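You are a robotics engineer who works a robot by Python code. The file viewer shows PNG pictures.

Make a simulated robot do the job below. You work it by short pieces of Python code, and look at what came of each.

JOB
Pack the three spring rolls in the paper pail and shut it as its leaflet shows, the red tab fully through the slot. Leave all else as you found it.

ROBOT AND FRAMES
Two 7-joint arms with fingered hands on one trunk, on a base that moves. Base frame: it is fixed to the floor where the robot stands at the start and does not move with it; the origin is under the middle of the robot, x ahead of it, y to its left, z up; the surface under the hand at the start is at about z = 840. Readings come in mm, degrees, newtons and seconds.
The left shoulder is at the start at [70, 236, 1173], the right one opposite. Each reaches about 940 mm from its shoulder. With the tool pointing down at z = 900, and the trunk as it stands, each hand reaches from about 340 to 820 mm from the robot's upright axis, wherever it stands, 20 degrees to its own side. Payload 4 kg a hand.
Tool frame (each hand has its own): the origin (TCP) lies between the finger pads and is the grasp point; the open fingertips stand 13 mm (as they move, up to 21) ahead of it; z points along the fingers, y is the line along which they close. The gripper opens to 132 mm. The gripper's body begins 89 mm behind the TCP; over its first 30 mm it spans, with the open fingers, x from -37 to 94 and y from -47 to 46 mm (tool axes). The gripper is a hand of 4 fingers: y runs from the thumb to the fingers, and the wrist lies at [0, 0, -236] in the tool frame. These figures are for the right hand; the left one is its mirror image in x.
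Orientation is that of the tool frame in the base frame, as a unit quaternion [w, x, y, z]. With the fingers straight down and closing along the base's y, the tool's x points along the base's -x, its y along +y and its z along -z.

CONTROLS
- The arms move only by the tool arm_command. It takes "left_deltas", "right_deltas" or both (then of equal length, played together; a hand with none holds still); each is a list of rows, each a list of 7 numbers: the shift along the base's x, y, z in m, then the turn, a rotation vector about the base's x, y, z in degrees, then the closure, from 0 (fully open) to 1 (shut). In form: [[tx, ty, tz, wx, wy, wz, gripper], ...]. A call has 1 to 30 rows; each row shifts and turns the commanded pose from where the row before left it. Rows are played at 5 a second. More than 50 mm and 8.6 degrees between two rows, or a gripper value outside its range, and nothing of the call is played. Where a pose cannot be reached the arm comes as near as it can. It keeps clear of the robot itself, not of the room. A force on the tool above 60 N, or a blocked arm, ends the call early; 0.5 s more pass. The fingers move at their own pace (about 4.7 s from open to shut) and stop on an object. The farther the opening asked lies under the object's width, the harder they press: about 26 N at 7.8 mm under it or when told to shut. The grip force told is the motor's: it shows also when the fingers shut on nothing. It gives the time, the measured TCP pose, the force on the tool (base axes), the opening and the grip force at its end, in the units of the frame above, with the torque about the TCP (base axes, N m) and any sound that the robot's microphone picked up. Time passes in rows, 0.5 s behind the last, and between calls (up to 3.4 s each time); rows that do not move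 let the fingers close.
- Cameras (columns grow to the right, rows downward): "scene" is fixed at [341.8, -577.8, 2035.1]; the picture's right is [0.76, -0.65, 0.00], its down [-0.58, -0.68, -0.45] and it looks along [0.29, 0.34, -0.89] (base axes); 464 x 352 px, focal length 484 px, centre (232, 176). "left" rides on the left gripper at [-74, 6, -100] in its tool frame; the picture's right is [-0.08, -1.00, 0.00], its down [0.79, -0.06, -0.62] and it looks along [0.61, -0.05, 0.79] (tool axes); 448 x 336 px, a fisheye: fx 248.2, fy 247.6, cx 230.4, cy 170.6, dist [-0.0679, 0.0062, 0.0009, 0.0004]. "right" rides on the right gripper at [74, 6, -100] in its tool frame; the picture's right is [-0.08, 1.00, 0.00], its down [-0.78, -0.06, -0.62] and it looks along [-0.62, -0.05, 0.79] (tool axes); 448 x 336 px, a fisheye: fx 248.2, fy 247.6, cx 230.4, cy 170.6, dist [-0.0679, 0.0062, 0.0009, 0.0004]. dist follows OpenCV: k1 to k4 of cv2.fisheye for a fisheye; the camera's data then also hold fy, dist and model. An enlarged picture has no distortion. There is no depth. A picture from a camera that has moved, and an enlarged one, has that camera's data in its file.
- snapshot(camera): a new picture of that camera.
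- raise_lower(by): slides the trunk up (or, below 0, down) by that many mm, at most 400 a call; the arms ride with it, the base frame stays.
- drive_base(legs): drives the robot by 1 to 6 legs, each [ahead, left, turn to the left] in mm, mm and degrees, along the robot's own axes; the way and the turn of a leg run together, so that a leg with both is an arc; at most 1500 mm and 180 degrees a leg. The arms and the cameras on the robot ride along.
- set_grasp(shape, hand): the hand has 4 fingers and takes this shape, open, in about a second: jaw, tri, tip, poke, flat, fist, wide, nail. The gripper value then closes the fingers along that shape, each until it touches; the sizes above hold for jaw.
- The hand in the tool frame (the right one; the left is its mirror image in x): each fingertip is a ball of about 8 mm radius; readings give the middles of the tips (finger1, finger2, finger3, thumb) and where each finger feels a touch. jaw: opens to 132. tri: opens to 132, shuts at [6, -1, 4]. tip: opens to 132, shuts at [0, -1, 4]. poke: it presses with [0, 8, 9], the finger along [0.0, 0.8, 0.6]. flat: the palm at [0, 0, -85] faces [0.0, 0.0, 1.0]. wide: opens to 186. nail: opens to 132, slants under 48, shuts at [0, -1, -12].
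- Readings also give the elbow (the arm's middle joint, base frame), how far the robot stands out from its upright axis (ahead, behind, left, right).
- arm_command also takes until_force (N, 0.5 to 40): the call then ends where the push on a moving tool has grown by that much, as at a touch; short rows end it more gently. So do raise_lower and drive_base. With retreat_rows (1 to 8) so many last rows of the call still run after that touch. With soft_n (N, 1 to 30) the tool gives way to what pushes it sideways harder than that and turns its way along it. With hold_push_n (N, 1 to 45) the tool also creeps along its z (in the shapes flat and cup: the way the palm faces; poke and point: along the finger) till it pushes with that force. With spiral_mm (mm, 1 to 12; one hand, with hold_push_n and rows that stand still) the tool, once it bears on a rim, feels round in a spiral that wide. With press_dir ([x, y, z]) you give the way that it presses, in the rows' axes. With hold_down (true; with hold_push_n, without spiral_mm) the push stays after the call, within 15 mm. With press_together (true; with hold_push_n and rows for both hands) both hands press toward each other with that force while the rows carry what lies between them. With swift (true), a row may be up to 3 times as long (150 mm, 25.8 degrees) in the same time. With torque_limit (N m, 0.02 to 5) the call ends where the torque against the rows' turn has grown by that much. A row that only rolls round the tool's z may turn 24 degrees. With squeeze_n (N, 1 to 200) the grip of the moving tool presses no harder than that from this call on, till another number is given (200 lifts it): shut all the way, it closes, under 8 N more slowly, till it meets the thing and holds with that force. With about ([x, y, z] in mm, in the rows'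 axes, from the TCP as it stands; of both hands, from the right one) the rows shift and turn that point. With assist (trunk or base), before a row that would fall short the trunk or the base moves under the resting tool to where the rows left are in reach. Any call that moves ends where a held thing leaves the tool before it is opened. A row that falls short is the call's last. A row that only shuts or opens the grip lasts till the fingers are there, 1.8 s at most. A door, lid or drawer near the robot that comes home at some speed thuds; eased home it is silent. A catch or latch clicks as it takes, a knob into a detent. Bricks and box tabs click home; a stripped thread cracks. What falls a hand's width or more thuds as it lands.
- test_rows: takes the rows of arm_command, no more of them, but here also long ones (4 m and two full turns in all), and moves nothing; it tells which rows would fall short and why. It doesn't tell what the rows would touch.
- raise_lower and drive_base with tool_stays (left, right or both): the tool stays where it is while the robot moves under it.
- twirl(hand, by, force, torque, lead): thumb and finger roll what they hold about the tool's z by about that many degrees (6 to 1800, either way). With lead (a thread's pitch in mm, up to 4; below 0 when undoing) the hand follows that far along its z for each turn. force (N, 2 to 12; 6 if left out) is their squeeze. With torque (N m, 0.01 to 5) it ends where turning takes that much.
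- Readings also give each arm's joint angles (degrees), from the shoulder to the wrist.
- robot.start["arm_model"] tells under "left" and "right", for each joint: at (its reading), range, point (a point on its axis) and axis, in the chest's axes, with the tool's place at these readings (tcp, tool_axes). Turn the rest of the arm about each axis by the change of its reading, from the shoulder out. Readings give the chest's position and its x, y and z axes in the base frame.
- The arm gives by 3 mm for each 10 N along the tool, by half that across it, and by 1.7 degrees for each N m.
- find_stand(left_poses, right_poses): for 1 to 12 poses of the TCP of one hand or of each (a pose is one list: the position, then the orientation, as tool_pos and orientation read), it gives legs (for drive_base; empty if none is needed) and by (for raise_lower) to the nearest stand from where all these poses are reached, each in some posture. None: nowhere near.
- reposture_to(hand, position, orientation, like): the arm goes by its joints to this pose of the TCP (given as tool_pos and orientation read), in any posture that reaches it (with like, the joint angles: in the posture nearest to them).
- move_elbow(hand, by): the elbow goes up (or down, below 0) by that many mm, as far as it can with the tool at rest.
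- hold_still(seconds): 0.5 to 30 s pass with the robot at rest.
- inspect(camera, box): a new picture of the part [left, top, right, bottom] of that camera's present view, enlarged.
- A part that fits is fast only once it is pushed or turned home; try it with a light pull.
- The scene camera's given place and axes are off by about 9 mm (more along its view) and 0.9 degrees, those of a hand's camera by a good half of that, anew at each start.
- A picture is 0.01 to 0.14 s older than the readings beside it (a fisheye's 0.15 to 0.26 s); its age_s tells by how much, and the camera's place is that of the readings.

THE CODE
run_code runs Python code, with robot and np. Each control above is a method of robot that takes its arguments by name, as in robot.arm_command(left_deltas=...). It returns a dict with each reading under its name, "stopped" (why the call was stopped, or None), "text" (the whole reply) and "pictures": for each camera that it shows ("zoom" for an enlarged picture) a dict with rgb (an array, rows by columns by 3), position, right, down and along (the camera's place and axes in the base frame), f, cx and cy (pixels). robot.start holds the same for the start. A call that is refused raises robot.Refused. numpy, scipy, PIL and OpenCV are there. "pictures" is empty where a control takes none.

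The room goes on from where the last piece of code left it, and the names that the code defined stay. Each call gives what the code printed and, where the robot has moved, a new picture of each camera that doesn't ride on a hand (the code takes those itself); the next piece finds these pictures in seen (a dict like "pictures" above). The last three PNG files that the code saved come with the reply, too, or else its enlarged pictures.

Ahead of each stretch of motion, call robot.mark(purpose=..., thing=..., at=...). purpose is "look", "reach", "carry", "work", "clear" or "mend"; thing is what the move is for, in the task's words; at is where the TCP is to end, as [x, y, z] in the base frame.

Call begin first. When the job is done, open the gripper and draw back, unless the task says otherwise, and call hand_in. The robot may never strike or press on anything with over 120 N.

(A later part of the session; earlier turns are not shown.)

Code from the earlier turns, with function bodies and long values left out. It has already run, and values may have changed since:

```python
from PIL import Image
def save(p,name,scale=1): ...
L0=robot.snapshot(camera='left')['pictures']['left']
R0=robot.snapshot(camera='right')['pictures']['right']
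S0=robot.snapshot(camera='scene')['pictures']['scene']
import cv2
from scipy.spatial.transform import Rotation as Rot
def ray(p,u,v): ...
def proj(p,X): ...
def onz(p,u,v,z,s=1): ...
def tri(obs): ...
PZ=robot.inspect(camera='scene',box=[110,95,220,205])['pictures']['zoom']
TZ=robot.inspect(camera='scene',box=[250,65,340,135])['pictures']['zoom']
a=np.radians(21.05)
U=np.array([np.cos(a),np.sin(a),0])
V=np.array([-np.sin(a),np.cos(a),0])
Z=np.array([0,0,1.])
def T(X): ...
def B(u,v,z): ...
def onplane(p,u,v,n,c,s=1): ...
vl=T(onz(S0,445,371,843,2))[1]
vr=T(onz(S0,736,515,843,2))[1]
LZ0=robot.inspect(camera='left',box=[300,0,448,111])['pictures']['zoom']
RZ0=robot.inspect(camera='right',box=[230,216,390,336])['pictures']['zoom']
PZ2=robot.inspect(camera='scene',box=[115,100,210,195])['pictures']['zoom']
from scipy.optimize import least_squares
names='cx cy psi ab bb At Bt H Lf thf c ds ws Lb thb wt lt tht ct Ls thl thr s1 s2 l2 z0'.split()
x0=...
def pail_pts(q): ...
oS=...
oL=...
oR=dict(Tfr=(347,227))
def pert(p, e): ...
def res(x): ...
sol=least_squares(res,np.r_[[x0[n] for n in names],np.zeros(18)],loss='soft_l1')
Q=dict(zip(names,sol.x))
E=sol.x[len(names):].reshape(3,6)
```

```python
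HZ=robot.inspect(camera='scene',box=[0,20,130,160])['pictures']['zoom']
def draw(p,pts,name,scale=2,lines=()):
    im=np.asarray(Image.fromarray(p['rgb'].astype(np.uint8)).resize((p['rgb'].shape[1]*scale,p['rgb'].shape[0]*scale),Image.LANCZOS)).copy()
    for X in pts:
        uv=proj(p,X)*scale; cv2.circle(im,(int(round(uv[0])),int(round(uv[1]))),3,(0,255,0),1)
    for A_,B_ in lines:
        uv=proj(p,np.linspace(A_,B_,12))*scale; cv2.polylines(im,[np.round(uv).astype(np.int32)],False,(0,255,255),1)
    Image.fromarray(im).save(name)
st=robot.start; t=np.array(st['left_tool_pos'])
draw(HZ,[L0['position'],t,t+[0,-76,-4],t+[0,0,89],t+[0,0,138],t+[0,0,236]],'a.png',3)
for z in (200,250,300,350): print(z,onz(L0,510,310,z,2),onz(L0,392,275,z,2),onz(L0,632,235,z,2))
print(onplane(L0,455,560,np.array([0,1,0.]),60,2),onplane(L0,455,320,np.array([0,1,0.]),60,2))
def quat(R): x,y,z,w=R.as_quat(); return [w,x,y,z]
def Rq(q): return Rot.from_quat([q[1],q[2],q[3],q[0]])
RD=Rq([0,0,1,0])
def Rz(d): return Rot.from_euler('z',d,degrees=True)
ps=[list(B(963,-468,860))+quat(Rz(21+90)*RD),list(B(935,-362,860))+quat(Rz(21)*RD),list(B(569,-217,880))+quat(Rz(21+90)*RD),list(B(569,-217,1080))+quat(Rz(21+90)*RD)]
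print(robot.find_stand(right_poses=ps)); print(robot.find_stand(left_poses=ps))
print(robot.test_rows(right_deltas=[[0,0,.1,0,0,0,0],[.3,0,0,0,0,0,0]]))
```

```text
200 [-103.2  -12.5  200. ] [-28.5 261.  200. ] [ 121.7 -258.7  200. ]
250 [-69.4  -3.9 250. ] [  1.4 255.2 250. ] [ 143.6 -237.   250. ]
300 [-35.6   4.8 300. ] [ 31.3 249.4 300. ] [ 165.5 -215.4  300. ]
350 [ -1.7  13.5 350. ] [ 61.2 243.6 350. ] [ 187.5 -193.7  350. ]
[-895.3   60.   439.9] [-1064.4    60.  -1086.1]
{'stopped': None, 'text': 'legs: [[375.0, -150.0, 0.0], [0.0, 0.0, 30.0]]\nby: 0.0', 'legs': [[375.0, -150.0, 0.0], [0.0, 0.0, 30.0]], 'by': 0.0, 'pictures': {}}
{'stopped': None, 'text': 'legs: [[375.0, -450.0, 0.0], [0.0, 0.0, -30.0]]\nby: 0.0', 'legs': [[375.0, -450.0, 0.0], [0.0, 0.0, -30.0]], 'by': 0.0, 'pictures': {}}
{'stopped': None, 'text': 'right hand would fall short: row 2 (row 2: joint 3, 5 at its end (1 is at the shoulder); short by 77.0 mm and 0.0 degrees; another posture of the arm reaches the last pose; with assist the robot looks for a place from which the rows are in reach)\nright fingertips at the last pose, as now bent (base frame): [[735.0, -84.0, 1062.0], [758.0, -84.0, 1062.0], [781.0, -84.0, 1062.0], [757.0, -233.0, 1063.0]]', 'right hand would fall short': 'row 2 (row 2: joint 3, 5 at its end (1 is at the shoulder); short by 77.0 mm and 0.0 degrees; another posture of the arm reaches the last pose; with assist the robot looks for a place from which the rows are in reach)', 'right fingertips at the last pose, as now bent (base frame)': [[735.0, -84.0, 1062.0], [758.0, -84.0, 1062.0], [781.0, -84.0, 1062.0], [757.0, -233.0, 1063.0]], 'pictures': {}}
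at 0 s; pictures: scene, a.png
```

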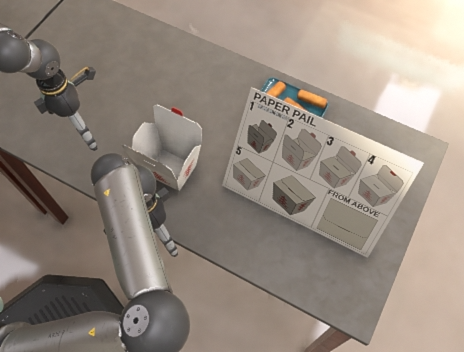

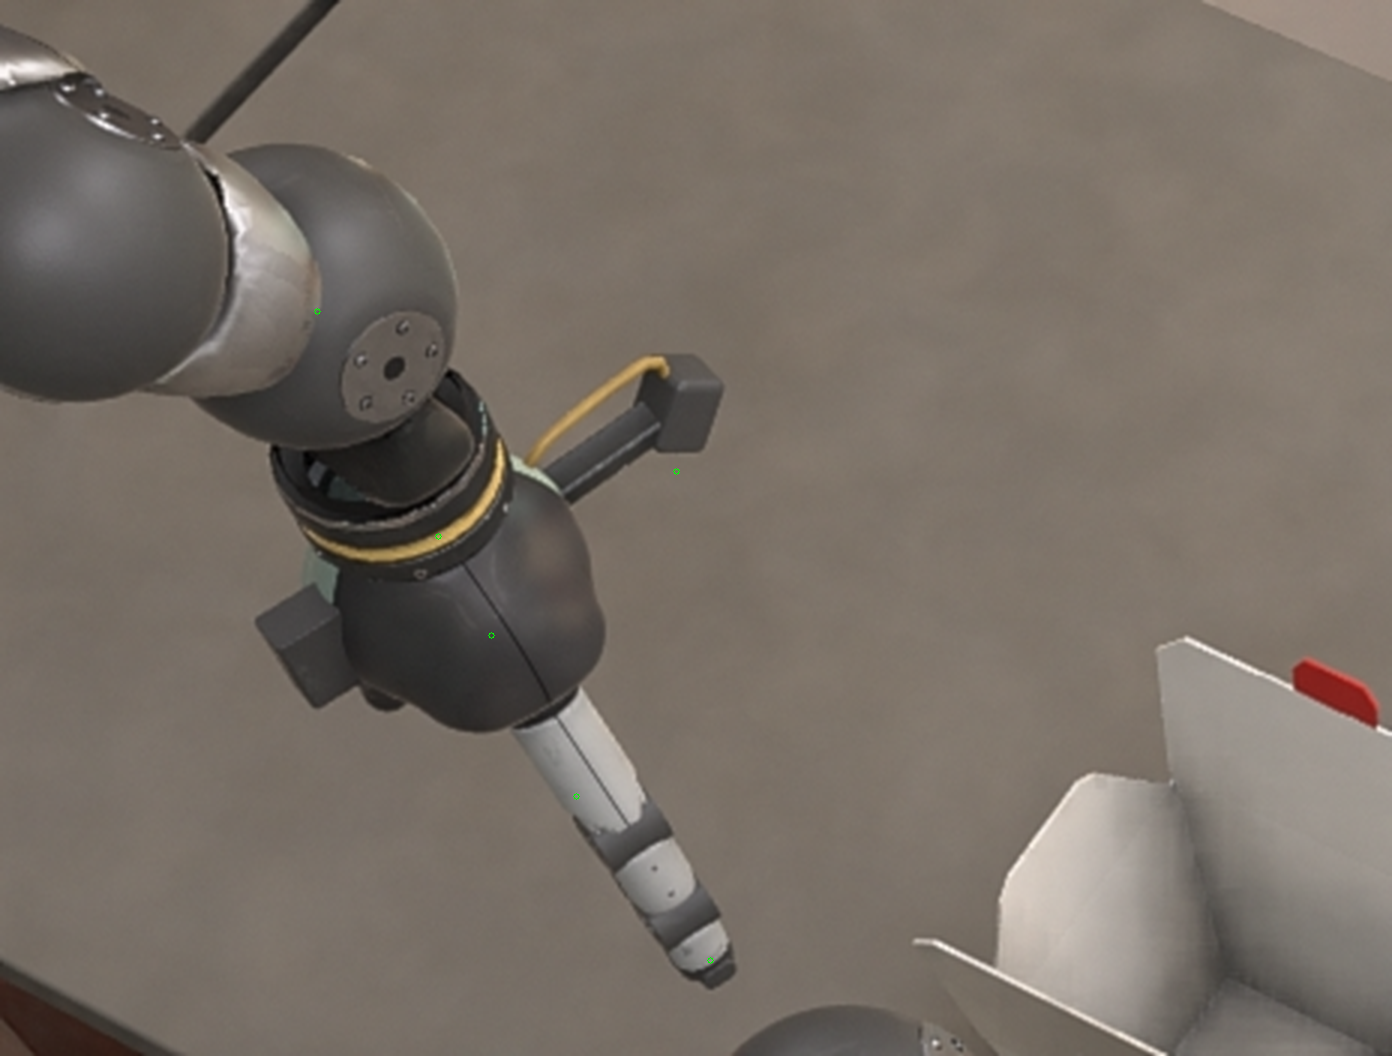

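```python
for uv in [(258,622),(318,705),(320,590),(355,685),(720,385),(700,450),(660,445),(670,355)]: print(uv,onplane(HZ,*uv,np.array([0,1,0.]),146,3)-t)
AM=robot.start['arm_model']
def fk(hand,qd):
    m=AM[hand]; R=np.eye(3); p=np.zeros(3); pts=[]
    for i in range(7):
        P=np.array(m['point'][i]); ax=np.array(m['axis'][i]); ax/=np.linalg.norm(ax)
        pts.append(R@P+p)
        Ri=Rot.from_rotvec(ax*np.radians(qd[i]-m['at'][i])).as_matrix()
        p=R@(P-Ri@P)+p; R=R@Ri
    return R@np.array(m['tcp'])+p, R@np.array(m['tool_axes']).T, np.array(pts)
def ik(hand,pos,Rm,q0,chest,head,w=0.02):
    Rc=Rz(head).as_matrix(); pl=Rc.T@(np.array(pos)-chest); Rl=Rc.T@Rm.as_matrix()
    lo,hi=np.array(AM[hand]['range']).T
    def f(q):
        p,R,_=fk(hand,q); return np.r_[p-pl,np.degrees(Rot.from_matrix(R@Rl.T).as_rotvec())*3,w*(q-q0)]
    s=least_squares(f,np.clip(q0,lo+2.1,hi-2.1),bounds=(lo+2,hi-2)); _,_,pts=fk(hand,s.x)
    return s.x,np.linalg.norm(s.fun[:6]),pts@Rc.T+chest
leaf=np.array([B(596+148*s,v,843+266*s) for s in np.linspace(0,1,15) for v in np.linspace(-792,-368,25)])
def clear(pts):
    c=np.concatenate([np.linspace(pts[i],pts[i+1],15) for i in range(2,6)])
    return np.min(np.linalg.norm(c[:,None]-leaf[None],axis=2))
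q0=np.array(AM['right']['at'])
for (bu,bv,hd,up) in [(300,-217,21,100),(300,-217,21,200),(300,-217,35,150),(270,-217,35,150),(300,-170,21,150)]:
    ch=B(bu,bv,1173+up); print('stand',bu,bv,hd,up); q=q0
    for n,p,R in [('overpail',B(569,-217,1090),Rz(111)*RD),('in',B(569,-217,875),Rot.from_rotvec(-U*np.radians(13))*Rz(111)*RD),('over2',B(963,-468,1000),Rz(111)*RD),('r2',B(963,-468,862),Rz(111)*RD),('r1',B(935,-362,862),Rz(11)*RD)]:
        q,e,pts=ik('right',p,R,q,ch,hd); print('  ',n,q,round(e,1),'clear',round(clear(pts)),'elbow',T(pts[3]))
```

```text
(258, 622) [-54.9   0.2 146.2]
(318, 705) [-53.    0.2 103. ]
(320, 590) [-35.8   0.2 144.2]
(355, 685) [-41.1   0.2 101.9]
(720, 385) [ 93.6   0.2 129.9]
(700, 450) [ 80.6   0.2 110. ]
(660, 445) [ 70.    0.2 121.3]
(670, 355) [ 83.1   0.2 152. ]
stand 300 -217 21 100
   overpail [126.3  11.2 -91.4 136.  -66.4  28.4  40.4] 0.0 clear 283 elbow [ 644.9 -489.3 1479.4]
   in [ 105.   -13.8 -118.8  120.3  -64.8    5.8   39.2] 0.0 clear 225 elbow [ 689.2 -343.4 1345.6]
   over2 [ 116.3   16.4 -145.    67.5  -54.    40.4  -38.2] 0.0 clear 231 elbow [ 680.  -533.6 1401.3]
   r2 [ 100.8   15.3 -145.    61.   -45.7   32.5  -36.2] 0.0 clear 149 elbow [ 704.3 -526.9 1312.9]
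   r1 [  92.8   13.7 -119.    62.   -65.8   15.5   60.9] 0.0 clear 135 elbow [ 710.1 -508.4 1276.2]
stand 300 -217 21 200
   overpail [ 113.8    5.2 -101.8  136.1  -66.3    9.9   40.5] 0.0 clear 283 elbow [ 687.  -453.5 1509.4]
   in [  89.6  -16.2 -128.7  108.7  -64.1   -4.9   32.6] 0.0 clear 229 elbow [ 692.7 -332.5 1352.6]
   over2 [ 105.5   16.1 -145.    64.1  -47.7   34.   -36.2] 0.0 clear 231 elbow [ 698.9 -531.5 1440.2]
   r2 [  86.4   11.2 -145.    46.4  -41.4   31.7  -38.4] 0.0 clear 155 elbow [ 707.9 -502.3 1327.3]
   r1 [  79.1    9.  -115.2   46.2  -62.9   10.1   52.1] 0.0 clear 146 elbow [ 704.8 -479.  1295.9]
stand 300 -217 35 150
   overpail [107.8  17.7 -86.6 142.  -82.   21.3  50. ] 14.3 clear 285 elbow [ 752.8 -425.2 1430.4]
   in [  85.5    2.3 -116.6  122.7  -78.9   -8.9   44.3] 0.0 clear 172 elbow [ 753.4 -332.4 1283.4]
   over2 [ 112.6   44.9 -133.2   80.   -66.2   20.2  -42.7] 0.0 clear 231 elbow [ 718.7 -591.5 1405.2]
   r2 [  95.4   41.1 -133.6   71.4  -52.7   15.9  -42. ] 0.0 clear 174 elbow [ 741.  -567.8 1328.9]
   r1 [  85.6   37.5 -111.6   75.4  -65.7    2.7   63.1] 0.0 clear 157 elbow [ 749.3 -542.  1290.4]
stand 270 -217 35 150
   overpail [108.2  22.6 -88.  142.  -82.   18.5  44.9] 3.6 clear 283 elbow [ 722.1 -455.  1429.5]
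   in [  86.     5.7 -116.   119.7  -79.1   -8.2   38.1] 0.0 clear 173 elbow [ 728.9 -352.1 1286.8]
   over2 [ 111.3   39.4 -137.    71.2  -63.5   25.9  -45. ] 0.0 clear 231 elbow [ 702.7 -562.3 1405.8]
   r2 [  94.    35.9 -136.4   61.9  -51.    22.3  -43.5] 0.0 clear 163 elbow [ 721.9 -539.2 1322.5]
   r1 [  85.1   33.4 -112.    65.7  -65.9    6.2   58.4] 0.0 clear 148 elbow [ 726.1 -518.4 1287. ]
stand 300 -170 21 150
   overpail [107.4  16.1 -85.8 142.  -82.   18.5  37.7] 3.7 clear 282 elbow [ 691.3 -472.2 1429.5]
   in [  86.1   -2.1 -116.8  120.5  -79.8   -9.6   32.9] 0.0 clear 174 elbow [ 710.3 -365.1 1287.1]
   over2 [ 109.9   21.4 -143.    64.3  -54.8   35.5  -44.6] 0.0 clear 231 elbow [ 684.6 -514.8 1413.4]
   r2 [  93.1   18.1 -143.4   53.1  -45.4   31.2  -43.5] 0.0 clear 152 elbow [ 702.6 -495.8 1317.5]
   r1 [  86.    17.8 -116.1   57.7  -64.6   11.    53.2] 0.0 clear 141 elbow [ 703.4 -485.2 1287.3]
at 0 s; pictures: none, as the robot has not moved
```

```python
def brief(r,keys=('tool_pos','orientation','force','gripper_width','finger_force','joint angles','elbow')):
    print('t',r.get('time'),'stopped:',r['stopped'])
    print(r['text'])
def leg_to(cur,tu,tv,hd):
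    d=B(tu,tv,0)[:2]-np.array(cur[:2]); h=np.radians(cur[2]); th=np.radians(hd-cur[2])
    d=np.array([[np.cos(h),np.sin(h)],[-np.sin(h),np.cos(h)]])@d
    if abs(th)>1e-4: d=np.linalg.solve(np.array([[np.sin(th),-(1-np.cos(th))],[1-np.cos(th),np.sin(th)]])/th,d)
    return [float(d[0]),float(d[1]),float(np.degrees(th))]
robot.mark(purpose='reach',thing='spring rolls on the tray',at=[float(x) for x in B(760,-375,1166)])
r=robot.raise_lower(by=200); print(r['stopped'],r['right_tool_pos'],r['left_tool_pos'])
lg=leg_to(r['robot x, y, heading'],300,-217,21); print(lg)
r=robot.drive_base(legs=[lg]); brief(r); last=r
print(T(list(r['robot x, y, heading'][:2])+[0]),T(r['right_tool_pos']),T(r['left_tool_pos']))
R1=robot.snapshot(camera='right')['pictures']['right']; save(R1,'a.png',2)
L1=robot.snapshot(camera='left')['pictures']['left']; save(L1,'b.png',2)
```

```text
None [458.8, -157.4, 1166.1] [464.7, 145.1, 1245.5]
[338.39939374973653, -161.38637155258394, 20.9]
t 6.3 stopped: None
time: 6.3
left_tool_pos: [737.6, 204.7, 1244.9]
left_orientation: [-0.001, -0.184, 0.983, 0.0]
left_force: [-0.1, 0.4, 0.2]
left_ft_torque: [0.04, -0.04, -0.01]
left_gripper_width: 131.8
left_finger_force: 0.0
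left_shape: jaw
left_fingertips: [[-23.3, 73.3, 4.9], [-0.1, 74.5, 4.7], [22.1, 74.0, 4.7], [0.6, -76.1, 3.4]]
left_joint angles: [137.9, 30.3, -117.3, 114.5, -72.4, 36.3, -100.1]
left_elbow: [489.5, 370.1, 1596.9]
right_tool_pos: [842.5, -80.2, 1165.2]
right_orientation: [-0.002, -0.182, 0.983, 0.0]
right_force: [0.2, 0.0, 0.7]
right_ft_torque: [0.01, 0.02, 0.01]
right_gripper_width: 131.8
right_finger_force: 0.1
right_shape: jaw
right_fingertips: [[23.2, 73.7, 5.3], [0.0, 73.1, 5.3], [-22.5, 74.2, 4.4], [-0.2, -75.0, 4.1]]
right_joint angles: [121.7, 35.8, -109.6, 118.5, -77.6, 22.0, 80.8]
right_elbow: [815.0, -364.3, 1519.1]
trunk travel left (down, up): [-853.0, 87.0]
robot x, y, heading: [360.3, -98.4, 21.0]
stands out: [564.0, 288.0, 463.0, 490.0]
chest position: [362.2, -95.6, 1371.4]
chest axes: [[0.9333, 0.3591, -0.004], [-0.3591, 0.9333, 0.0003], [0.0039, 0.0012, 1.0]]
[ 300.9 -221.2    0. ] [ 757.5 -377.5 1165.2] [ 761.9  -73.9 1244.9]
at 6 s; pictures: scene, a.png, b.png
```

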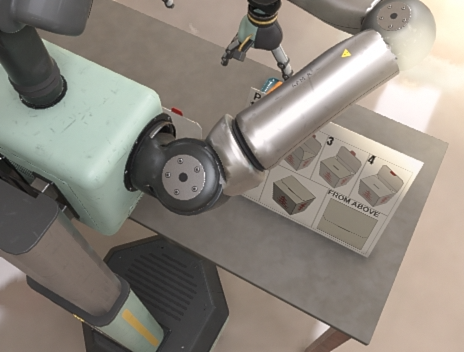

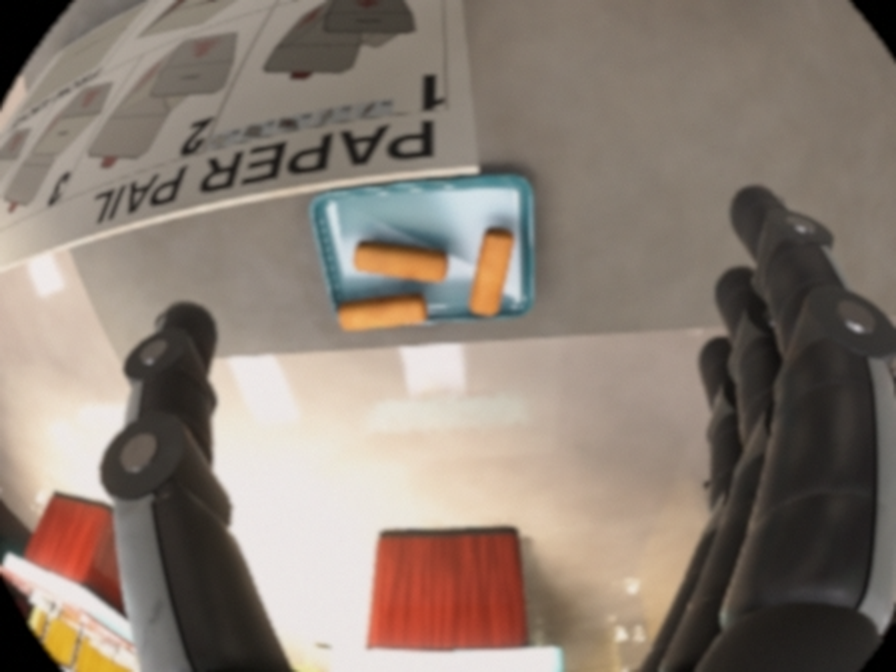

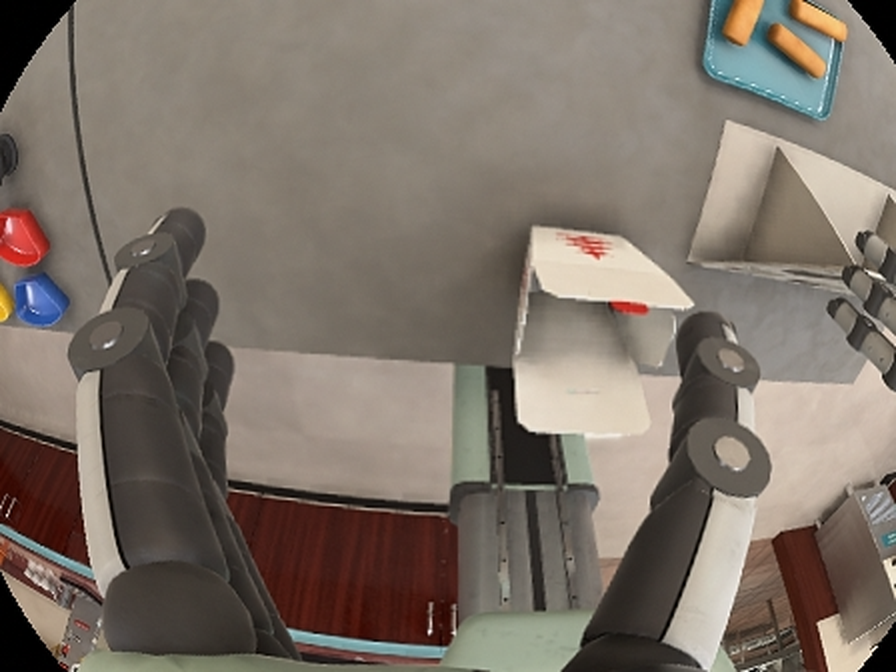

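```python
RZ1=robot.inspect(camera='right',box=[145,70,280,180])['pictures']['zoom']; save(RZ1,'a.png',2)
LZ1=robot.inspect(camera='left',box=[340,0,436,66])['pictures']['zoom']; save(LZ1,'b.png',2)
LZ1p=robot.inspect(camera='left',box=[245,105,355,225])['pictures']['zoom']; save(LZ1p,'c.png',3)
```

```text
at 6 s; pictures: a.png, b.png, c.png
```

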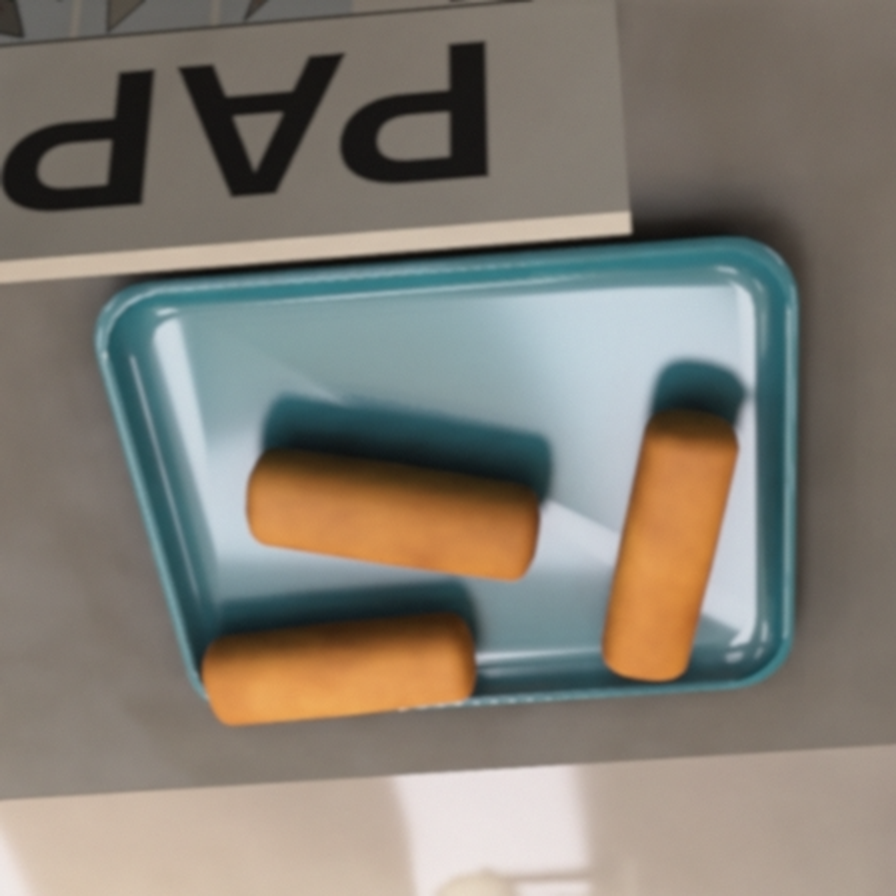

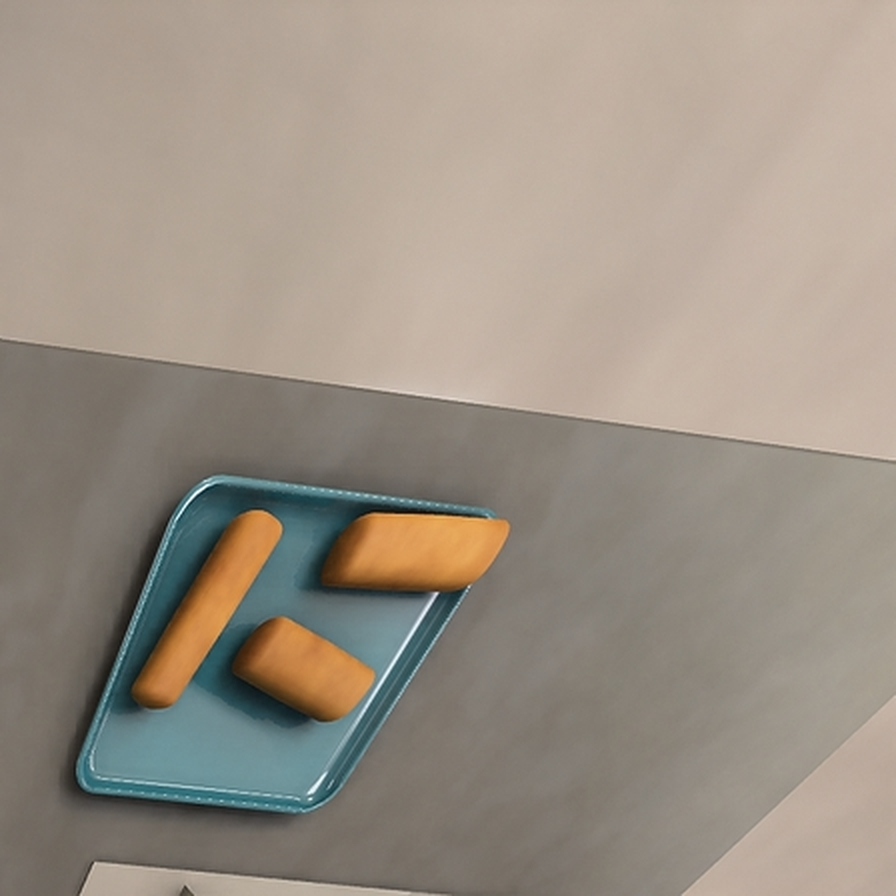

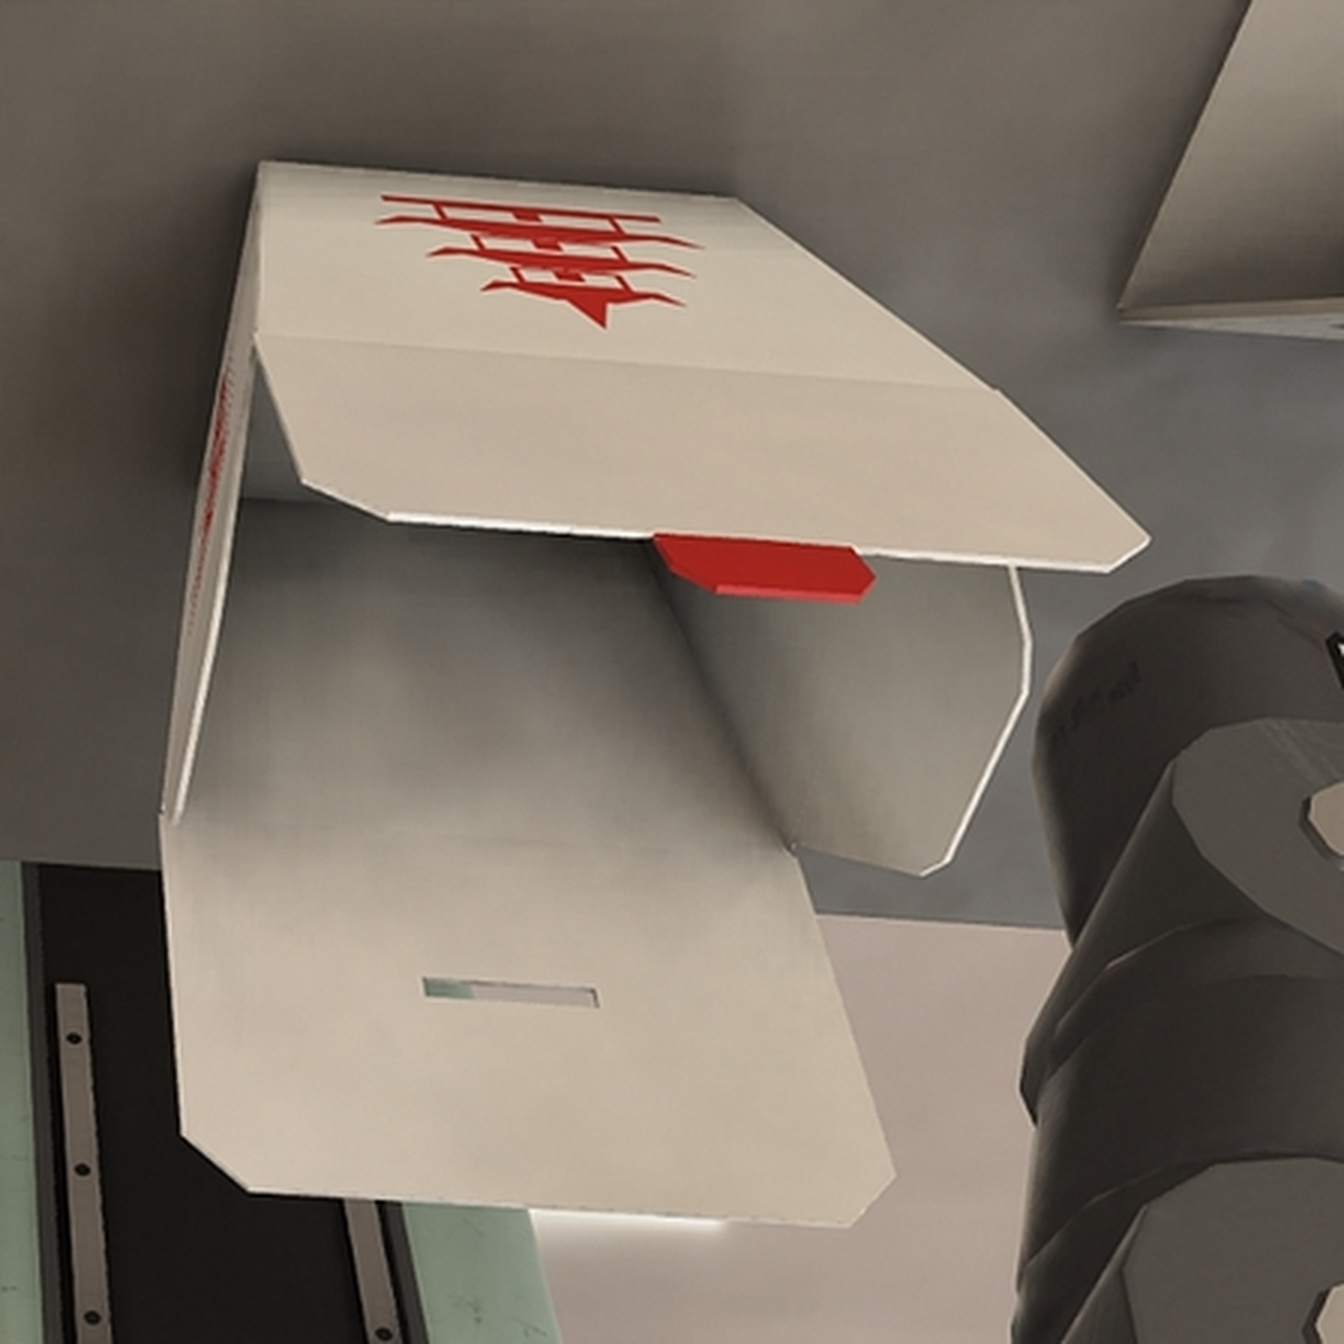

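```python
from scipy import ndimage as ndi
def omask(p):
    h=cv2.cvtColor(p['rgb'].astype(np.uint8),cv2.COLOR_RGB2HSV).astype(int)
    return (h[...,0]>7)&(h[...,0]<24)&(h[...,1]>110)&(h[...,2]>35)
def blob(p,uv,s=2):
    lab,n=ndi.label(ndi.binary_opening(omask(p))); k=lab[int(uv[1]/s),int(uv[0]/s)]; y,x=np.nonzero(lab==k); return np.c_[x+.5,y+.5]
DIRS=np.array([[np.cos(t),np.sin(t)] for t in np.linspace(0,2*np.pi,24,endpoint=False)])
def rollpts(c,yaw,pit,r,L,f=5):
    R=Rot.from_euler('ZY',[yaw,-pit],degrees=True).as_matrix(); t=np.linspace(0,2*np.pi,36,endpoint=False); P=[]
    for s in (-1,1):
        for ph in np.radians([0,30,60,90]):
            rr=r-f+f*np.cos(ph); P.append(np.c_[np.full(36,s*(L/2-f+f*np.sin(ph))),rr*np.cos(t),rr*np.sin(t)])
    return np.concatenate(P)@R.T+c
sup=lambda pts:(pts@DIRS.T).max(0)
robs=[(0,2,RZ1,sup(blob(RZ1,(670,540)))+.4),(1,2,RZ1,sup(blob(RZ1,(340,670)))+.4),(2,2,RZ1,sup(blob(RZ1,(390,520)))+.4),
      (0,1,LZ1,sup(blob(LZ1,(205,610)))+.4),(1,1,LZ1,sup(blob(LZ1,(415,550)))+.4),(2,1,LZ1,sup(blob(LZ1,(305,670)))+.4),(1,0,TZ,sup(blob(TZ,(640,340)))+.4)]
oL1=dict(Bbl=(261,161),Bbr=(734,198),Tbl=(256,335),Tbr=(998,391),blol=(302,482),bhil=(388,517),bhir=(1110,569),blor=(1150,539),tab0l=(653,537),tab0r=(856,550),tab2l=(715,590),tab2r=(863,598),tab1r=(875,576),Tfl=(162,815),Tfr=(795,848),flol=(182,1133),fhil=(248,1189),fhir=(850,1225),flor=(895,1173),slotl=(424,986),slotr=(598,997),srhib=(1027,693),srlob=(1029,642),srhif=(948,862),srlof=(922,874))
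extra=[[(0,S0,502/2,175/2),(2,RZ1,630/2,213/2)],[(0,S0,445/2,371/2),(2,RZ0,109/2,149/2),(1,LZ1p,1119/3,320/3)],[(2,RZ0,240/2,347/2),(1,LZ1,94/2,862/2)]]
nN=len(names)
def res2(x):
    q=dict(zip(names,x[:nN])); P=pail_pts(q); e=x[nN:nN+18].reshape(3,6); rl=x[nN+18:nN+33].reshape(3,5); rr,LL=x[nN+33:nN+35]; ex=x[nN+35:].reshape(-1,3); r=[]
    for ci,p,o,s in ((0,PZ2,oS,3),(1,LZ0,oL,2),(2,RZ0,oR,2),(1,LZ1p,oL1,3)):
        pp=pert(p,e[ci]); r+=list((proj(pp,np.array([P[k] for k in o]))-np.array(list(o.values()))/s).ravel())
    RP=[rollpts(a[:3],a[3],a[4],rr,LL) for a in rl]
    for k,ci,p,s in robs: r+=list((sup(proj(pert(p,e[ci]),RP[k]))-s)/3)
    for X,ob in zip(ex,extra):
        for ci,p,u,v in ob: r+=list(proj(pert(p,e[ci]),X)-[u,v])
    for ee,sg in zip(e,(1,.55,.55)): r+=list(ee/(np.array([5,5,7,.5,.5,.5])*sg))
    r.append((q['z0']-840)/2)
    return np.array(r)
xi=np.r_[sol.x,B(935,-362,860),10,0,B(963,-468,862),111,0,B(915,-440,860),100,0,16,85,B(744,-368,1108),B(596,-368,843),B(811,-368,843)]
sol2=least_squares(res2,xi,loss='soft_l1',max_nfev=60)
Q=dict(zip(names,sol2.x)); print({k:float(round(v,1)) for k,v in Q.items()}); E=sol2.x[nN:nN+18].reshape(3,6); print(np.round(E,2).tolist())
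RL=sol2.x[nN+18:nN+33].reshape(3,5); print(RL,[T(a[:3]) for a in RL],sol2.x[nN+33:nN+35],[T(a) for a in sol2.x[nN+35:].reshape(-1,3)]); print(np.sqrt(np.mean(sol2.fun**2)),np.abs(sol2.fun).max())
print(T([Q['cx'],Q['cy'],0]))
RZ1c,LZ1c=pert(RZ1,E[2]),pert(LZ1,E[1])
for a_,b_ in [((780,255),(80,788)),((780,670),(205,480)),((108,300),(315,810))]:
    X,e=tri([(RZ1c,a_[0]/2,a_[1]/2),(LZ1c,b_[0]/2,b_[1]/2)]); print(T(X),e)
for z in (850,854,858): print(z,T(onz(RZ1c,600,697,z,2)),T(onz(LZ1c,340,487,z,2)),T(onz(RZ1c,797,450,z,2)),T(onz(RZ1c,140,520,z,2)))
```

```text
{'cx': 608.2, 'cy': -0.8, 'psi': 20.8, 'ab': 43.8, 'bb': 54.0, 'At': 57.9, 'Bt': 69.6, 'H': 105.5, 'Lf': 93.2, 'thf': 8.6, 'c': 11.7, 'ds': 42.8, 'ws': 17.9, 'Lb': 78.6, 'thb': 8.3, 'wt': 16.2, 'lt': 17.1, 'tht': 0.1, 'ct': 5.2, 'Ls': 44.8, 'thl': 7.3, 'thr': 6.4, 's1': 20.6, 's2': 28.5, 'l2': 39.9, 'z0': 842.8}
[[-3.97, -0.83, 12.3, -0.12, 0.04, 0.22], [3.01, -1.7, -1.54, 0.0, -0.38, -0.14], [-2.13, -1.13, 6.99, 0.21, 0.41, 0.45]]
[[ 986.3   -5.8  862.1    7.9   -0.3]
 [1057.   -93.9  863.   113.3   -0. ]
 [ 998.3  -89.1  860.7   98.3    2.9]] [array([ 918.4, -359.7,  862.1]), array([ 952.8, -467.3,  863. ]), array([ 899.6, -441.7,  860.7])] [14.1 84.9] [array([ 735.2, -370.6, 1113.1]), array([ 590.5, -368. ,  847.3]), array([ 781.6, -367.7,  846.9])]
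0.6137948331504426 3.806610317994398
[ 567.3 -219.2    0. ]
[ 828.6 -325.6  863.3] [0.4, 0.4]
[ 968.5 -326.3  862.4] [2.8, 2.8]
[ 828.5 -511.9  854.4] [0.5, 0.5]
850 [ 980.  -384.8  850. ] [ 977.6 -414.1  850. ] [ 893.6 -318.8  850. ] [ 899.9 -522.9  850. ]
854 [ 977.1 -384.7  854. ] [ 976.4 -411.3  854. ] [ 891.6 -319.3  854. ] [ 897.8 -521.5  854. ]
858 [ 974.3 -384.5  858. ] [ 975.3 -408.5  858. ] [ 889.6 -319.8  858. ] [ 895.8 -520.   858. ]
at 6 s; pictures: none, as the robot has not moved
```

```python
from scipy.spatial.transform import Slerp
from scipy.ndimage import gaussian_filter1d
G={'left':0.0,'right':0.0}
def gw(w): return float(np.clip(1-w/132,0,1))
def cur(h): return np.array(last[h+'_tool_pos'],float),Rq(last[h+'_orientation'])
def path(h,wps,step=42,rstep=7.5,blend=20,n=None,start=None,ease=True):
    p0,R0_=start or cur(h); P=[p0]+[np.array(w[0],float) for w in wps]; Rs=[R0_]
    for w in wps: Rs.append(w[1] if w[1] is not None else Rs[-1])
    seg=[max(np.linalg.norm(P[i+1]-P[i])/(wps[i][2] if len(wps[i])>2 else step),np.degrees((Rs[i+1]*Rs[i].inv()).magnitude())/rstep,1e-3) for i in range(len(wps))]
    s=np.r_[0,np.cumsum(seg)]; N=2000; ss=np.linspace(0,s[-1],N)
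    X=np.c_[[np.interp(ss,s,np.array(P)[:,k]) for k in range(3)]].T
    q=Slerp(s,Rot.concatenate(Rs))(ss).as_quat()
    for i in range(1,N):
        if q[i]@q[i-1]<0: q[i]*=-1
    Y=np.c_[X,q]
    if blend and len(wps)>1:
        sg=min(blend/step/s[-1]*N,N/5); Yp=np.r_[2*Y[0]-Y[:0:-1],Y,2*Y[-1]-Y[-2::-1]]; Y=gaussian_filter1d(Yp,sg,axis=0)[N-1:2*N-1]
    if n is None: n=int(np.ceil(s[-1]+(2.2 if ease else 0)))
    w=np.ones(n)
    if ease: w=np.minimum(1,np.minimum((np.arange(n)+1)/2.5,(n-np.arange(n))/3.5))
    f=np.r_[0,np.cumsum(w)]/w.sum()
    Y=np.c_[[np.interp(f*s[-1],ss,Y[:,k]) for k in range(7)]].T
    return Y[:,:3],Rot.from_quat(Y[:,3:])
def rows_of(PR,g):
    P,R=PR; n=len(P)-1; g=np.broadcast_to(g,(n,))
    return [[*map(float,(P[i+1]-P[i])/1000),*map(float,np.degrees((R[i+1]*R[i].inv()).as_rotvec())),float(g[i])] for i in range(n)]
def show(r,hs=('left','right')):
    print('t',r['time'],'stopped:',r['stopped'],{k:v for k,v in r.items() if 'sound' in k or 'touch' in k or 'short' in k or 'hear' in k})
    for h in hs:
        print(' ',h,'uvz',T(r[h+'_tool_pos']),'z-axis',np.round(T(Rq(r[h+'_orientation']).apply([0,0,1])),2).tolist(),'F',T(r[h+'_force']),'w',r[h+'_gripper_width'],'ff',r[h+'_finger_force'],'q',r[h+'_joint angles'],'elb',T(r[h+'_elbow']))
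    known=set(robot.start.keys()); ex={k:v for k,v in r.items() if k not in known}
    if ex: print('  extra',ex)
def play(left=None,right=None,**kw):
    global last
    n=max(len(left or []),len(right or []))
    for rows in (left,right):
        if rows: rows+= [[0,0,0,0,0,0,rows[-1][6]]]*(n-len(rows))
    for i in range(0,n,30):
        a={}
        if left: a['left_deltas']=left[i:i+30]; G['left']=a['left_deltas'][-1][6]
        if right: a['right_deltas']=right[i:i+30]; G['right']=a['right_deltas'][-1][6]
        last=robot.arm_command(**a,**kw)
        if last['stopped']: break
    show(last,[h for h,x in (('left',left),('right',right)) if x]); return last
def test(left=None,right=None):
    a={}
    if left: a['left_deltas']=left
    if right: a['right_deltas']=right
    t=robot.test_rows(**a)['text']; print('test:',t.split('\n')[0][:300]); return 'fall short' not in t
def mark(p,thing,at): robot.mark(purpose=p,thing=thing,at=[float(x) for x in at])
def snap(c): return robot.snapshot(camera=c)['pictures'][c]
def zoom(c,box): return robot.inspect(camera=c,box=[int(b) for b in box])['pictures']['zoom']
Rg=Rz(8)*RD
PR=path('right',[(B(880,-364,1165),Rz(14)*RD),(B(918,-361,1080),Rg),(B(918,-361,925),Rg)],blend=30)
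print(np.array([T(p) for p in PR[0]]))
rows=rows_of(PR,gw(42))
if test(right=rows):
    mark('reach','first spring roll',B(918,-361,868)); play(right=rows)
    R2=snap('right'); save(R2,'a.png',2)
```

```text
[[ 757.5 -377.5 1165.2]
 [ 772.4 -375.8 1165.2]
 [ 802.1 -372.6 1165.1]
 [ 838.7 -368.6 1164. ]
 [ 870.6 -365.2 1155.6]
 [ 892.7 -363.1 1132.1]
 [ 907.4 -361.8 1099.3]
 [ 915.7 -361.2 1063.7]
 [ 917.8 -361.  1026.6]
 [ 918.  -361.   989.2]
 [ 918.  -361.   957.1]
 [ 918.  -361.   935.7]
 [ 918.  -361.   925. ]]
test: every row is in reach
t 9.7 stopped: None {}
  right uvz [ 916.7 -359.8  927.4] z-axis [-0.0, 0.0, -1.0] F [-0.4 -0.   1.1] w 42.5 ff 0.1 q [92.8, 14.8, -123.9, 69.0, -59.4, 13.9, 70.2] elb [ 713.6 -516.4 1375. ]
  extra {"right joints allow a turn about the tool's z of": [120.0, -250.0]}
at 10 s; pictures: scene, a.png
```

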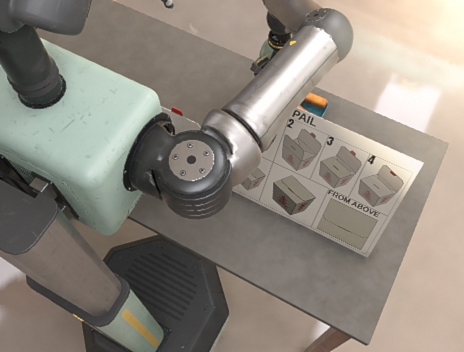

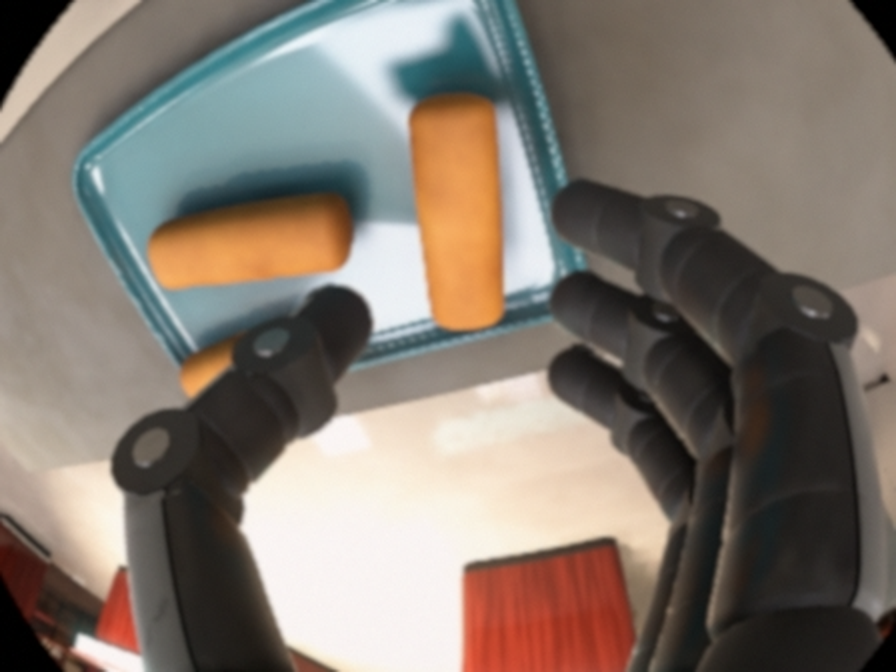

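```python
def toolcam(p,h,r=None):
    r=r or last; t=np.array(r[h+'_tool_pos']); R=Rq(r[h+'_orientation']).inv(); p=dict(p)
    p['position']=R.apply(p['position']-t)
    for k in ('right','down','along'): p[k]=R.apply(p[k])
    return p
print(last['right_fingertips'])
pt=toolcam(R2,'right'); print([proj(pt,x)*2 for x in last['right_fingertips']])
print([proj(pert(pt,E[2]),x)*2 for x in last['right_fingertips']])
X_=np.array([1.,0,0])
for n,uv,x in [('f dip',(682,208),32),('f pip',(812,300),33),('f pip out',(857,325),31),('t dip',(269,343),10),('t pip',(151,448),11),('t pip out',(113,455),10),('f prox out',(885,600),25),('t prox out',(150,650),3)]: print(n,onplane(pt,*uv,X_,x,2))
print('open')
for n,uv,x in [('f dip',(803,224),32),('f pip',(856,316),33),('t dip',(152,351),10),('t pip',(140,453),11)]: print(n,onplane(pt,*uv,X_,x,2))
```

```text
[[22.7, 28.9, 5.0], [0.1, 29.4, 5.0], [-22.7, 28.9, 5.0], [0.0, -29.7, 3.5]]
[array([577.4, 231.2]), array([575.2, 308.6]), array([568.4, 373.4]), array([351.6, 325.9])]
[array([589.2, 230.6]), array([586. , 312.2]), array([577.8, 379.7]), array([350.1, 332.1])]
f dip [32.  52.5 -2.2]
f pip [ 33.   63.5 -42.3]
f pip out [ 31.   73.2 -47.7]
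t dip [ 10.  -44.8 -15. ]
t pip [ 11.  -62.9 -49.2]
t pip out [ 10.  -74.8 -51.2]
f prox out [ 25.   53.1 -94. ]
t prox out [  3.  -53.  -89.5]
open
f dip [32.  86.4 -8. ]
f pip [ 33.   71.9 -47.6]
t dip [ 10.  -82.4 -15. ]
t pip [ 11.  -65.4 -50.7]
at 10 s; pictures: none, as the robot has not moved
```

```python
robs2=robs+[(0,2,R2,sup(blob(R2,(460,210)))+.3),(2,2,R2,sup(blob(R2,(250,245)))+.3)]
old={id(p) for p in (PZ2,LZ0,RZ0,S0,TZ)}
def shift(p,o,c):
    p=dict(p); R=Rz(o[3]); p['position']=R.apply(p['position']-c)+c+o[:3]
    for k in ('right','down','along'): p[k]=R.apply(p[k])
    return p
def res3(x):
    od=x[-4:]; x=x[:-4]
    q=dict(zip(names,x[:nN])); P=pail_pts(q); e=x[nN:nN+18].reshape(3,6); rl=x[nN+18:nN+33].reshape(3,5); rr,LL=x[nN+33:nN+35]; ex=x[nN+35:].reshape(-1,3); r=[]
    C=lambda p,ci: pert(shift(p,od,np.array([360,-98,0])) if id(p) in old else p,e[ci])
    for ci,p,o,s in ((0,PZ2,oS,3),(1,LZ0,oL,2),(2,RZ0,oR,2),(1,LZ1p,oL1,3)):
        r+=list((proj(C(p,ci),np.array([P[k] for k in o]))-np.array(list(o.values()))/s).ravel())
    RP=[rollpts(a[:3],a[3],a[4],rr,LL) for a in rl]
    for k,ci,p,s in robs2: r+=list((sup(proj(C(p,ci),RP[k]))-s)/(1.5 if p is R2 else 3))
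    for X,ob in zip(ex,extra):
        for ci,p,u,v in ob: r+=list(proj(C(p,ci),X)-[u,v])
    for ee,sg in zip(e,(1,.55,.55)): r+=list(ee/(np.array([4,4,7,.5,.5,.5])*sg))
    r+=list(od/[4,4,2,.3]); r.append((q['z0']-840)/2)
    return np.array(r)
sol3=least_squares(res3,np.r_[sol2.x,np.zeros(4)],loss='soft_l1',max_nfev=40); x=sol3.x[:-4]
Q=dict(zip(names,x)); print({k:float(round(v,1)) for k,v in Q.items()}); E=x[nN:nN+18].reshape(3,6); print(np.round(E,2).tolist(),sol3.x[-4:].round(2).tolist())
RL=x[nN+18:nN+33].reshape(3,5); print(RL[:,3:],[T(a[:3]) for a in RL],x[nN+33:nN+35],[T(a) for a in x[nN+35:].reshape(-1,3)]); print(np.sqrt(np.mean(sol3.fun**2)),np.abs(sol3.fun).max())
print(T([Q['cx'],Q['cy'],0])); print([proj(pert(pt,E[2]),x)*2 for x in last['right_fingertips']])
R2c=pert(R2,E[2]); print('left rim',T(onz(R2c,555,140,857,2)),'far rim',T(onz(R2c,450,347,857,2)))
```

```text
{'cx': 603.9, 'cy': -1.9, 'psi': 20.9, 'ab': 43.9, 'bb': 54.2, 'At': 58.2, 'Bt': 69.9, 'H': 106.1, 'Lf': 93.8, 'thf': 8.5, 'c': 11.8, 'ds': 43.1, 'ws': 18.0, 'Lb': 78.8, 'thb': 8.4, 'wt': 16.3, 'lt': 17.2, 'tht': 0.0, 'ct': 5.2, 'Ls': 45.0, 'thl': 7.1, 'thr': 6.4, 's1': 20.7, 's2': 28.6, 'l2': 40.1, 'z0': 840.9}
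[[-3.08, -1.01, 7.7, -0.14, -0.09, 0.03], [0.6, 0.71, -0.09, -0.08, -0.27, -0.28], [0.71, -0.26, 8.38, 0.68, 0.17, 0.32]] [-2.03, -2.65, -0.6, -0.05]
[[  7.6  -0.4]
 [113.5  -0.1]
 [ 98.9   3.6]] [array([ 916.1, -358.6,  860.4]), array([ 951. , -466.6,  860.8]), array([ 897.1, -440.8,  859.9])] [14. 85.] [array([ 738.1, -368.4, 1104.4]), array([ 586.4, -368.2,  845. ]), array([ 778.4, -368.5,  841.7])]
0.5872780873568614 3.8581710599826806
[ 562.9 -218.7    0. ]
[array([580.7, 229.2]), array([578.5, 312.5]), array([571.2, 381.4]), array([340.1, 332.4])]
left rim [ 898.1 -319.7  857. ] far rim [ 971.8 -381.2  857. ]
at 10 s; pictures: none, as the robot has not moved
```

```python
mark('reach','first spring roll',B(916,-359.5,868))
rows=rows_of(path('right',[(B(916,-359.5,868),Rg)],step=20),gw(42))
play(right=rows,until_force=4)
if not last['stopped']:
    play(right=[[0,0,0,0,0,0,1.0]]*3,squeeze_n=6); print(last['text'])
R3=snap('right'); save(R3,'a.png',2)
```

```text
t 12.5 stopped: None {}
  right uvz [ 917.1 -359.7  868.3] z-axis [0.01, -0.0, -1.0] F [ 0.4 -0.1  0.4] w 42.5 ff 0.1 q [85.9, 12.1, -125.2, 62.0, -55.4, 11.7, 68.0] elb [ 710.3 -502.  1334. ]
  extra {"right joints allow a turn about the tool's z of": [130.0, -250.0]}
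t 14.3 stopped: None {'right_touch': [[23.1, 12.2, 4.5], [0.0, 12.1, 5.6], [-23.4, 12.3, 5.3], [1.0, -14.1, 3.1]]}
  right uvz [ 917.2 -359.8  868.4] z-axis [0.01, -0.0, -1.0] F [-1.  -0.1 -0.9] w 25.5 ff 5.6 q [85.9, 12.2, -125.2, 62.1, -55.4, 11.7, 68.0] elb [ 710.1 -507.5 1332.3]
  extra {'left_mean force': [0.08, -0.05, -0.12], 'right_mean force': [0.08, 0.03, 0.16], 'right_touch': [[23.1, 12.2, 4.5], [0.0, 12.1, 5.6], [-23.4, 12.3, 5.3], [1.0, -14.1, 3.1]], "right joints allow a turn about the tool's z of": [130.0, -250.0]}
time: 14.3
left_tool_pos: [736.8, 205.3, 1245.4]
left_orientation: [0.0, -0.184, 0.983, 0.0]
left_force: [-0.3, 0.5, 0.0]
left_mean force: [0.08, -0.05, -0.12]
left_ft_torque: [-0.02, 0.03, 0.0]
left_gripper_width: 131.8
left_finger_force: 0.0
left_shape: jaw
left_fingertips: [[-23.3, 73.3, 4.9], [-0.1, 74.5, 4.7], [22.1, 74.0, 4.7], [0.6, -76.1, 3.4]]
left_joint angles: [137.8, 30.4, -117.3, 114.7, -72.4, 36.2, -100.0]
left_elbow: [489.5, 370.1, 1596.9]
right_tool_pos: [985.2, -6.4, 868.4]
right_orientation: [0.004, -0.071, 0.997, -0.001]
right_force: [-0.9, -0.4, -0.9]
right_mean force: [0.08, 0.03, 0.16]
right_ft_torque: [-0.01, 0.01, 0.03]
right_gripper_width: 25.5
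right_finger_force: 5.6
right_shape: jaw
right_fingertips: [[23.1, 19.2, 5.1], [0.3, 19.0, 5.3], [-22.4, 18.8, 5.1], [0.3, -22.1, 2.4]]
right_touch: [[23.1, 12.2, 4.5], [0.0, 12.1, 5.6], [-23.4, 12.3, 5.3], [1.0, -14.1, 3.1]]
right_joint angles: [85.9, 12.2, -125.2, 62.1, -55.4, 11.7, 68.0]
right_elbow: [845.0, -218.6, 1332.3]
right joints allow a turn about the tool's z of: [130.0, -250.0]
trunk travel left (down, up): [-853.0, 87.0]
robot x, y, heading: [360.2, -98.5, 21.0]
stands out: [671.0, 288.0, 464.0, 369.0]
chest position: [361.9, -94.2, 1373.9]
chest axes: [[0.9333, 0.3591, -0.004], [-0.3591, 0.9333, -0.0003], [0.0037, 0.0017, 1.0]]
at 14 s; pictures: scene, a.png
```

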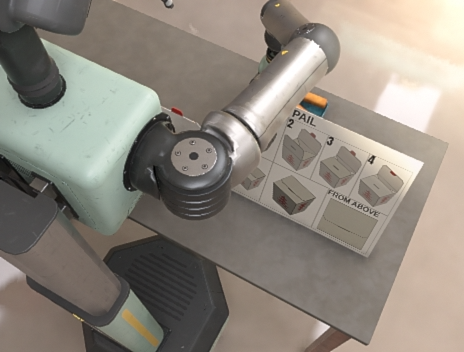

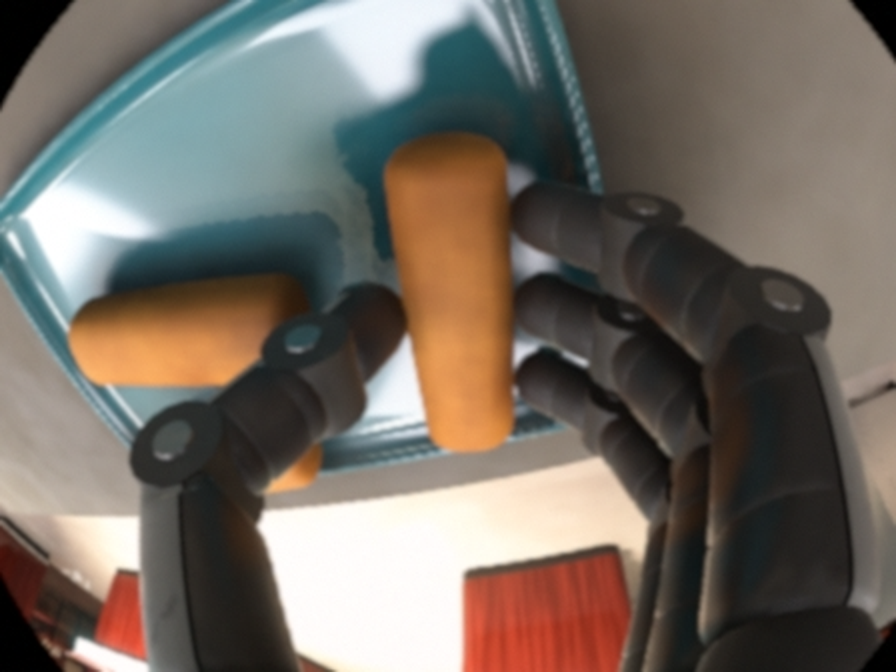

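```python
Rp=Rz(111)*RD
PR=path('right',[(B(917,-360,930),Rg),(B(890,-348,1085),Rz(35)*RD),(B(800,-315,1145),Rz(57)*RD),(B(660,-258,1135),Rz(87)*RD),(B(563,-219,1080),Rp)],blend=30)
rows=rows_of(PR,1.0); print(len(rows))
if test(right=rows):
    mark('carry','first spring roll',B(563,-219,925)); play(right=rows)
    R4=snap('right'); save(R4,'a.png',2); L4=snap('left'); save(L4,'b.png',2)
```

```text
18
test: every row is in reach
t 15.4 stopped: stopped in row 4 (right hand): the held thing left the tool; the commanded pose is now the measured one {}
  right uvz [ 906.7 -355.5  978.7] z-axis [0.0, -0.0, -1.0] F [-0.3  0.9  0.3] w 16.3 ff 0.0 q [99.3, 16.7, -123.4, 76.5, -62.0, 15.4, 65.6] elb [ 707.4 -529.9 1411.6]
  extra {"right joints allow a turn about the tool's z of": [120.0, -250.0], 'stopped in row 4 (right hand)': 'the held thing left the tool; the commanded pose is now the measured one'}
at 16 s; pictures: scene, a.png, b.png
```

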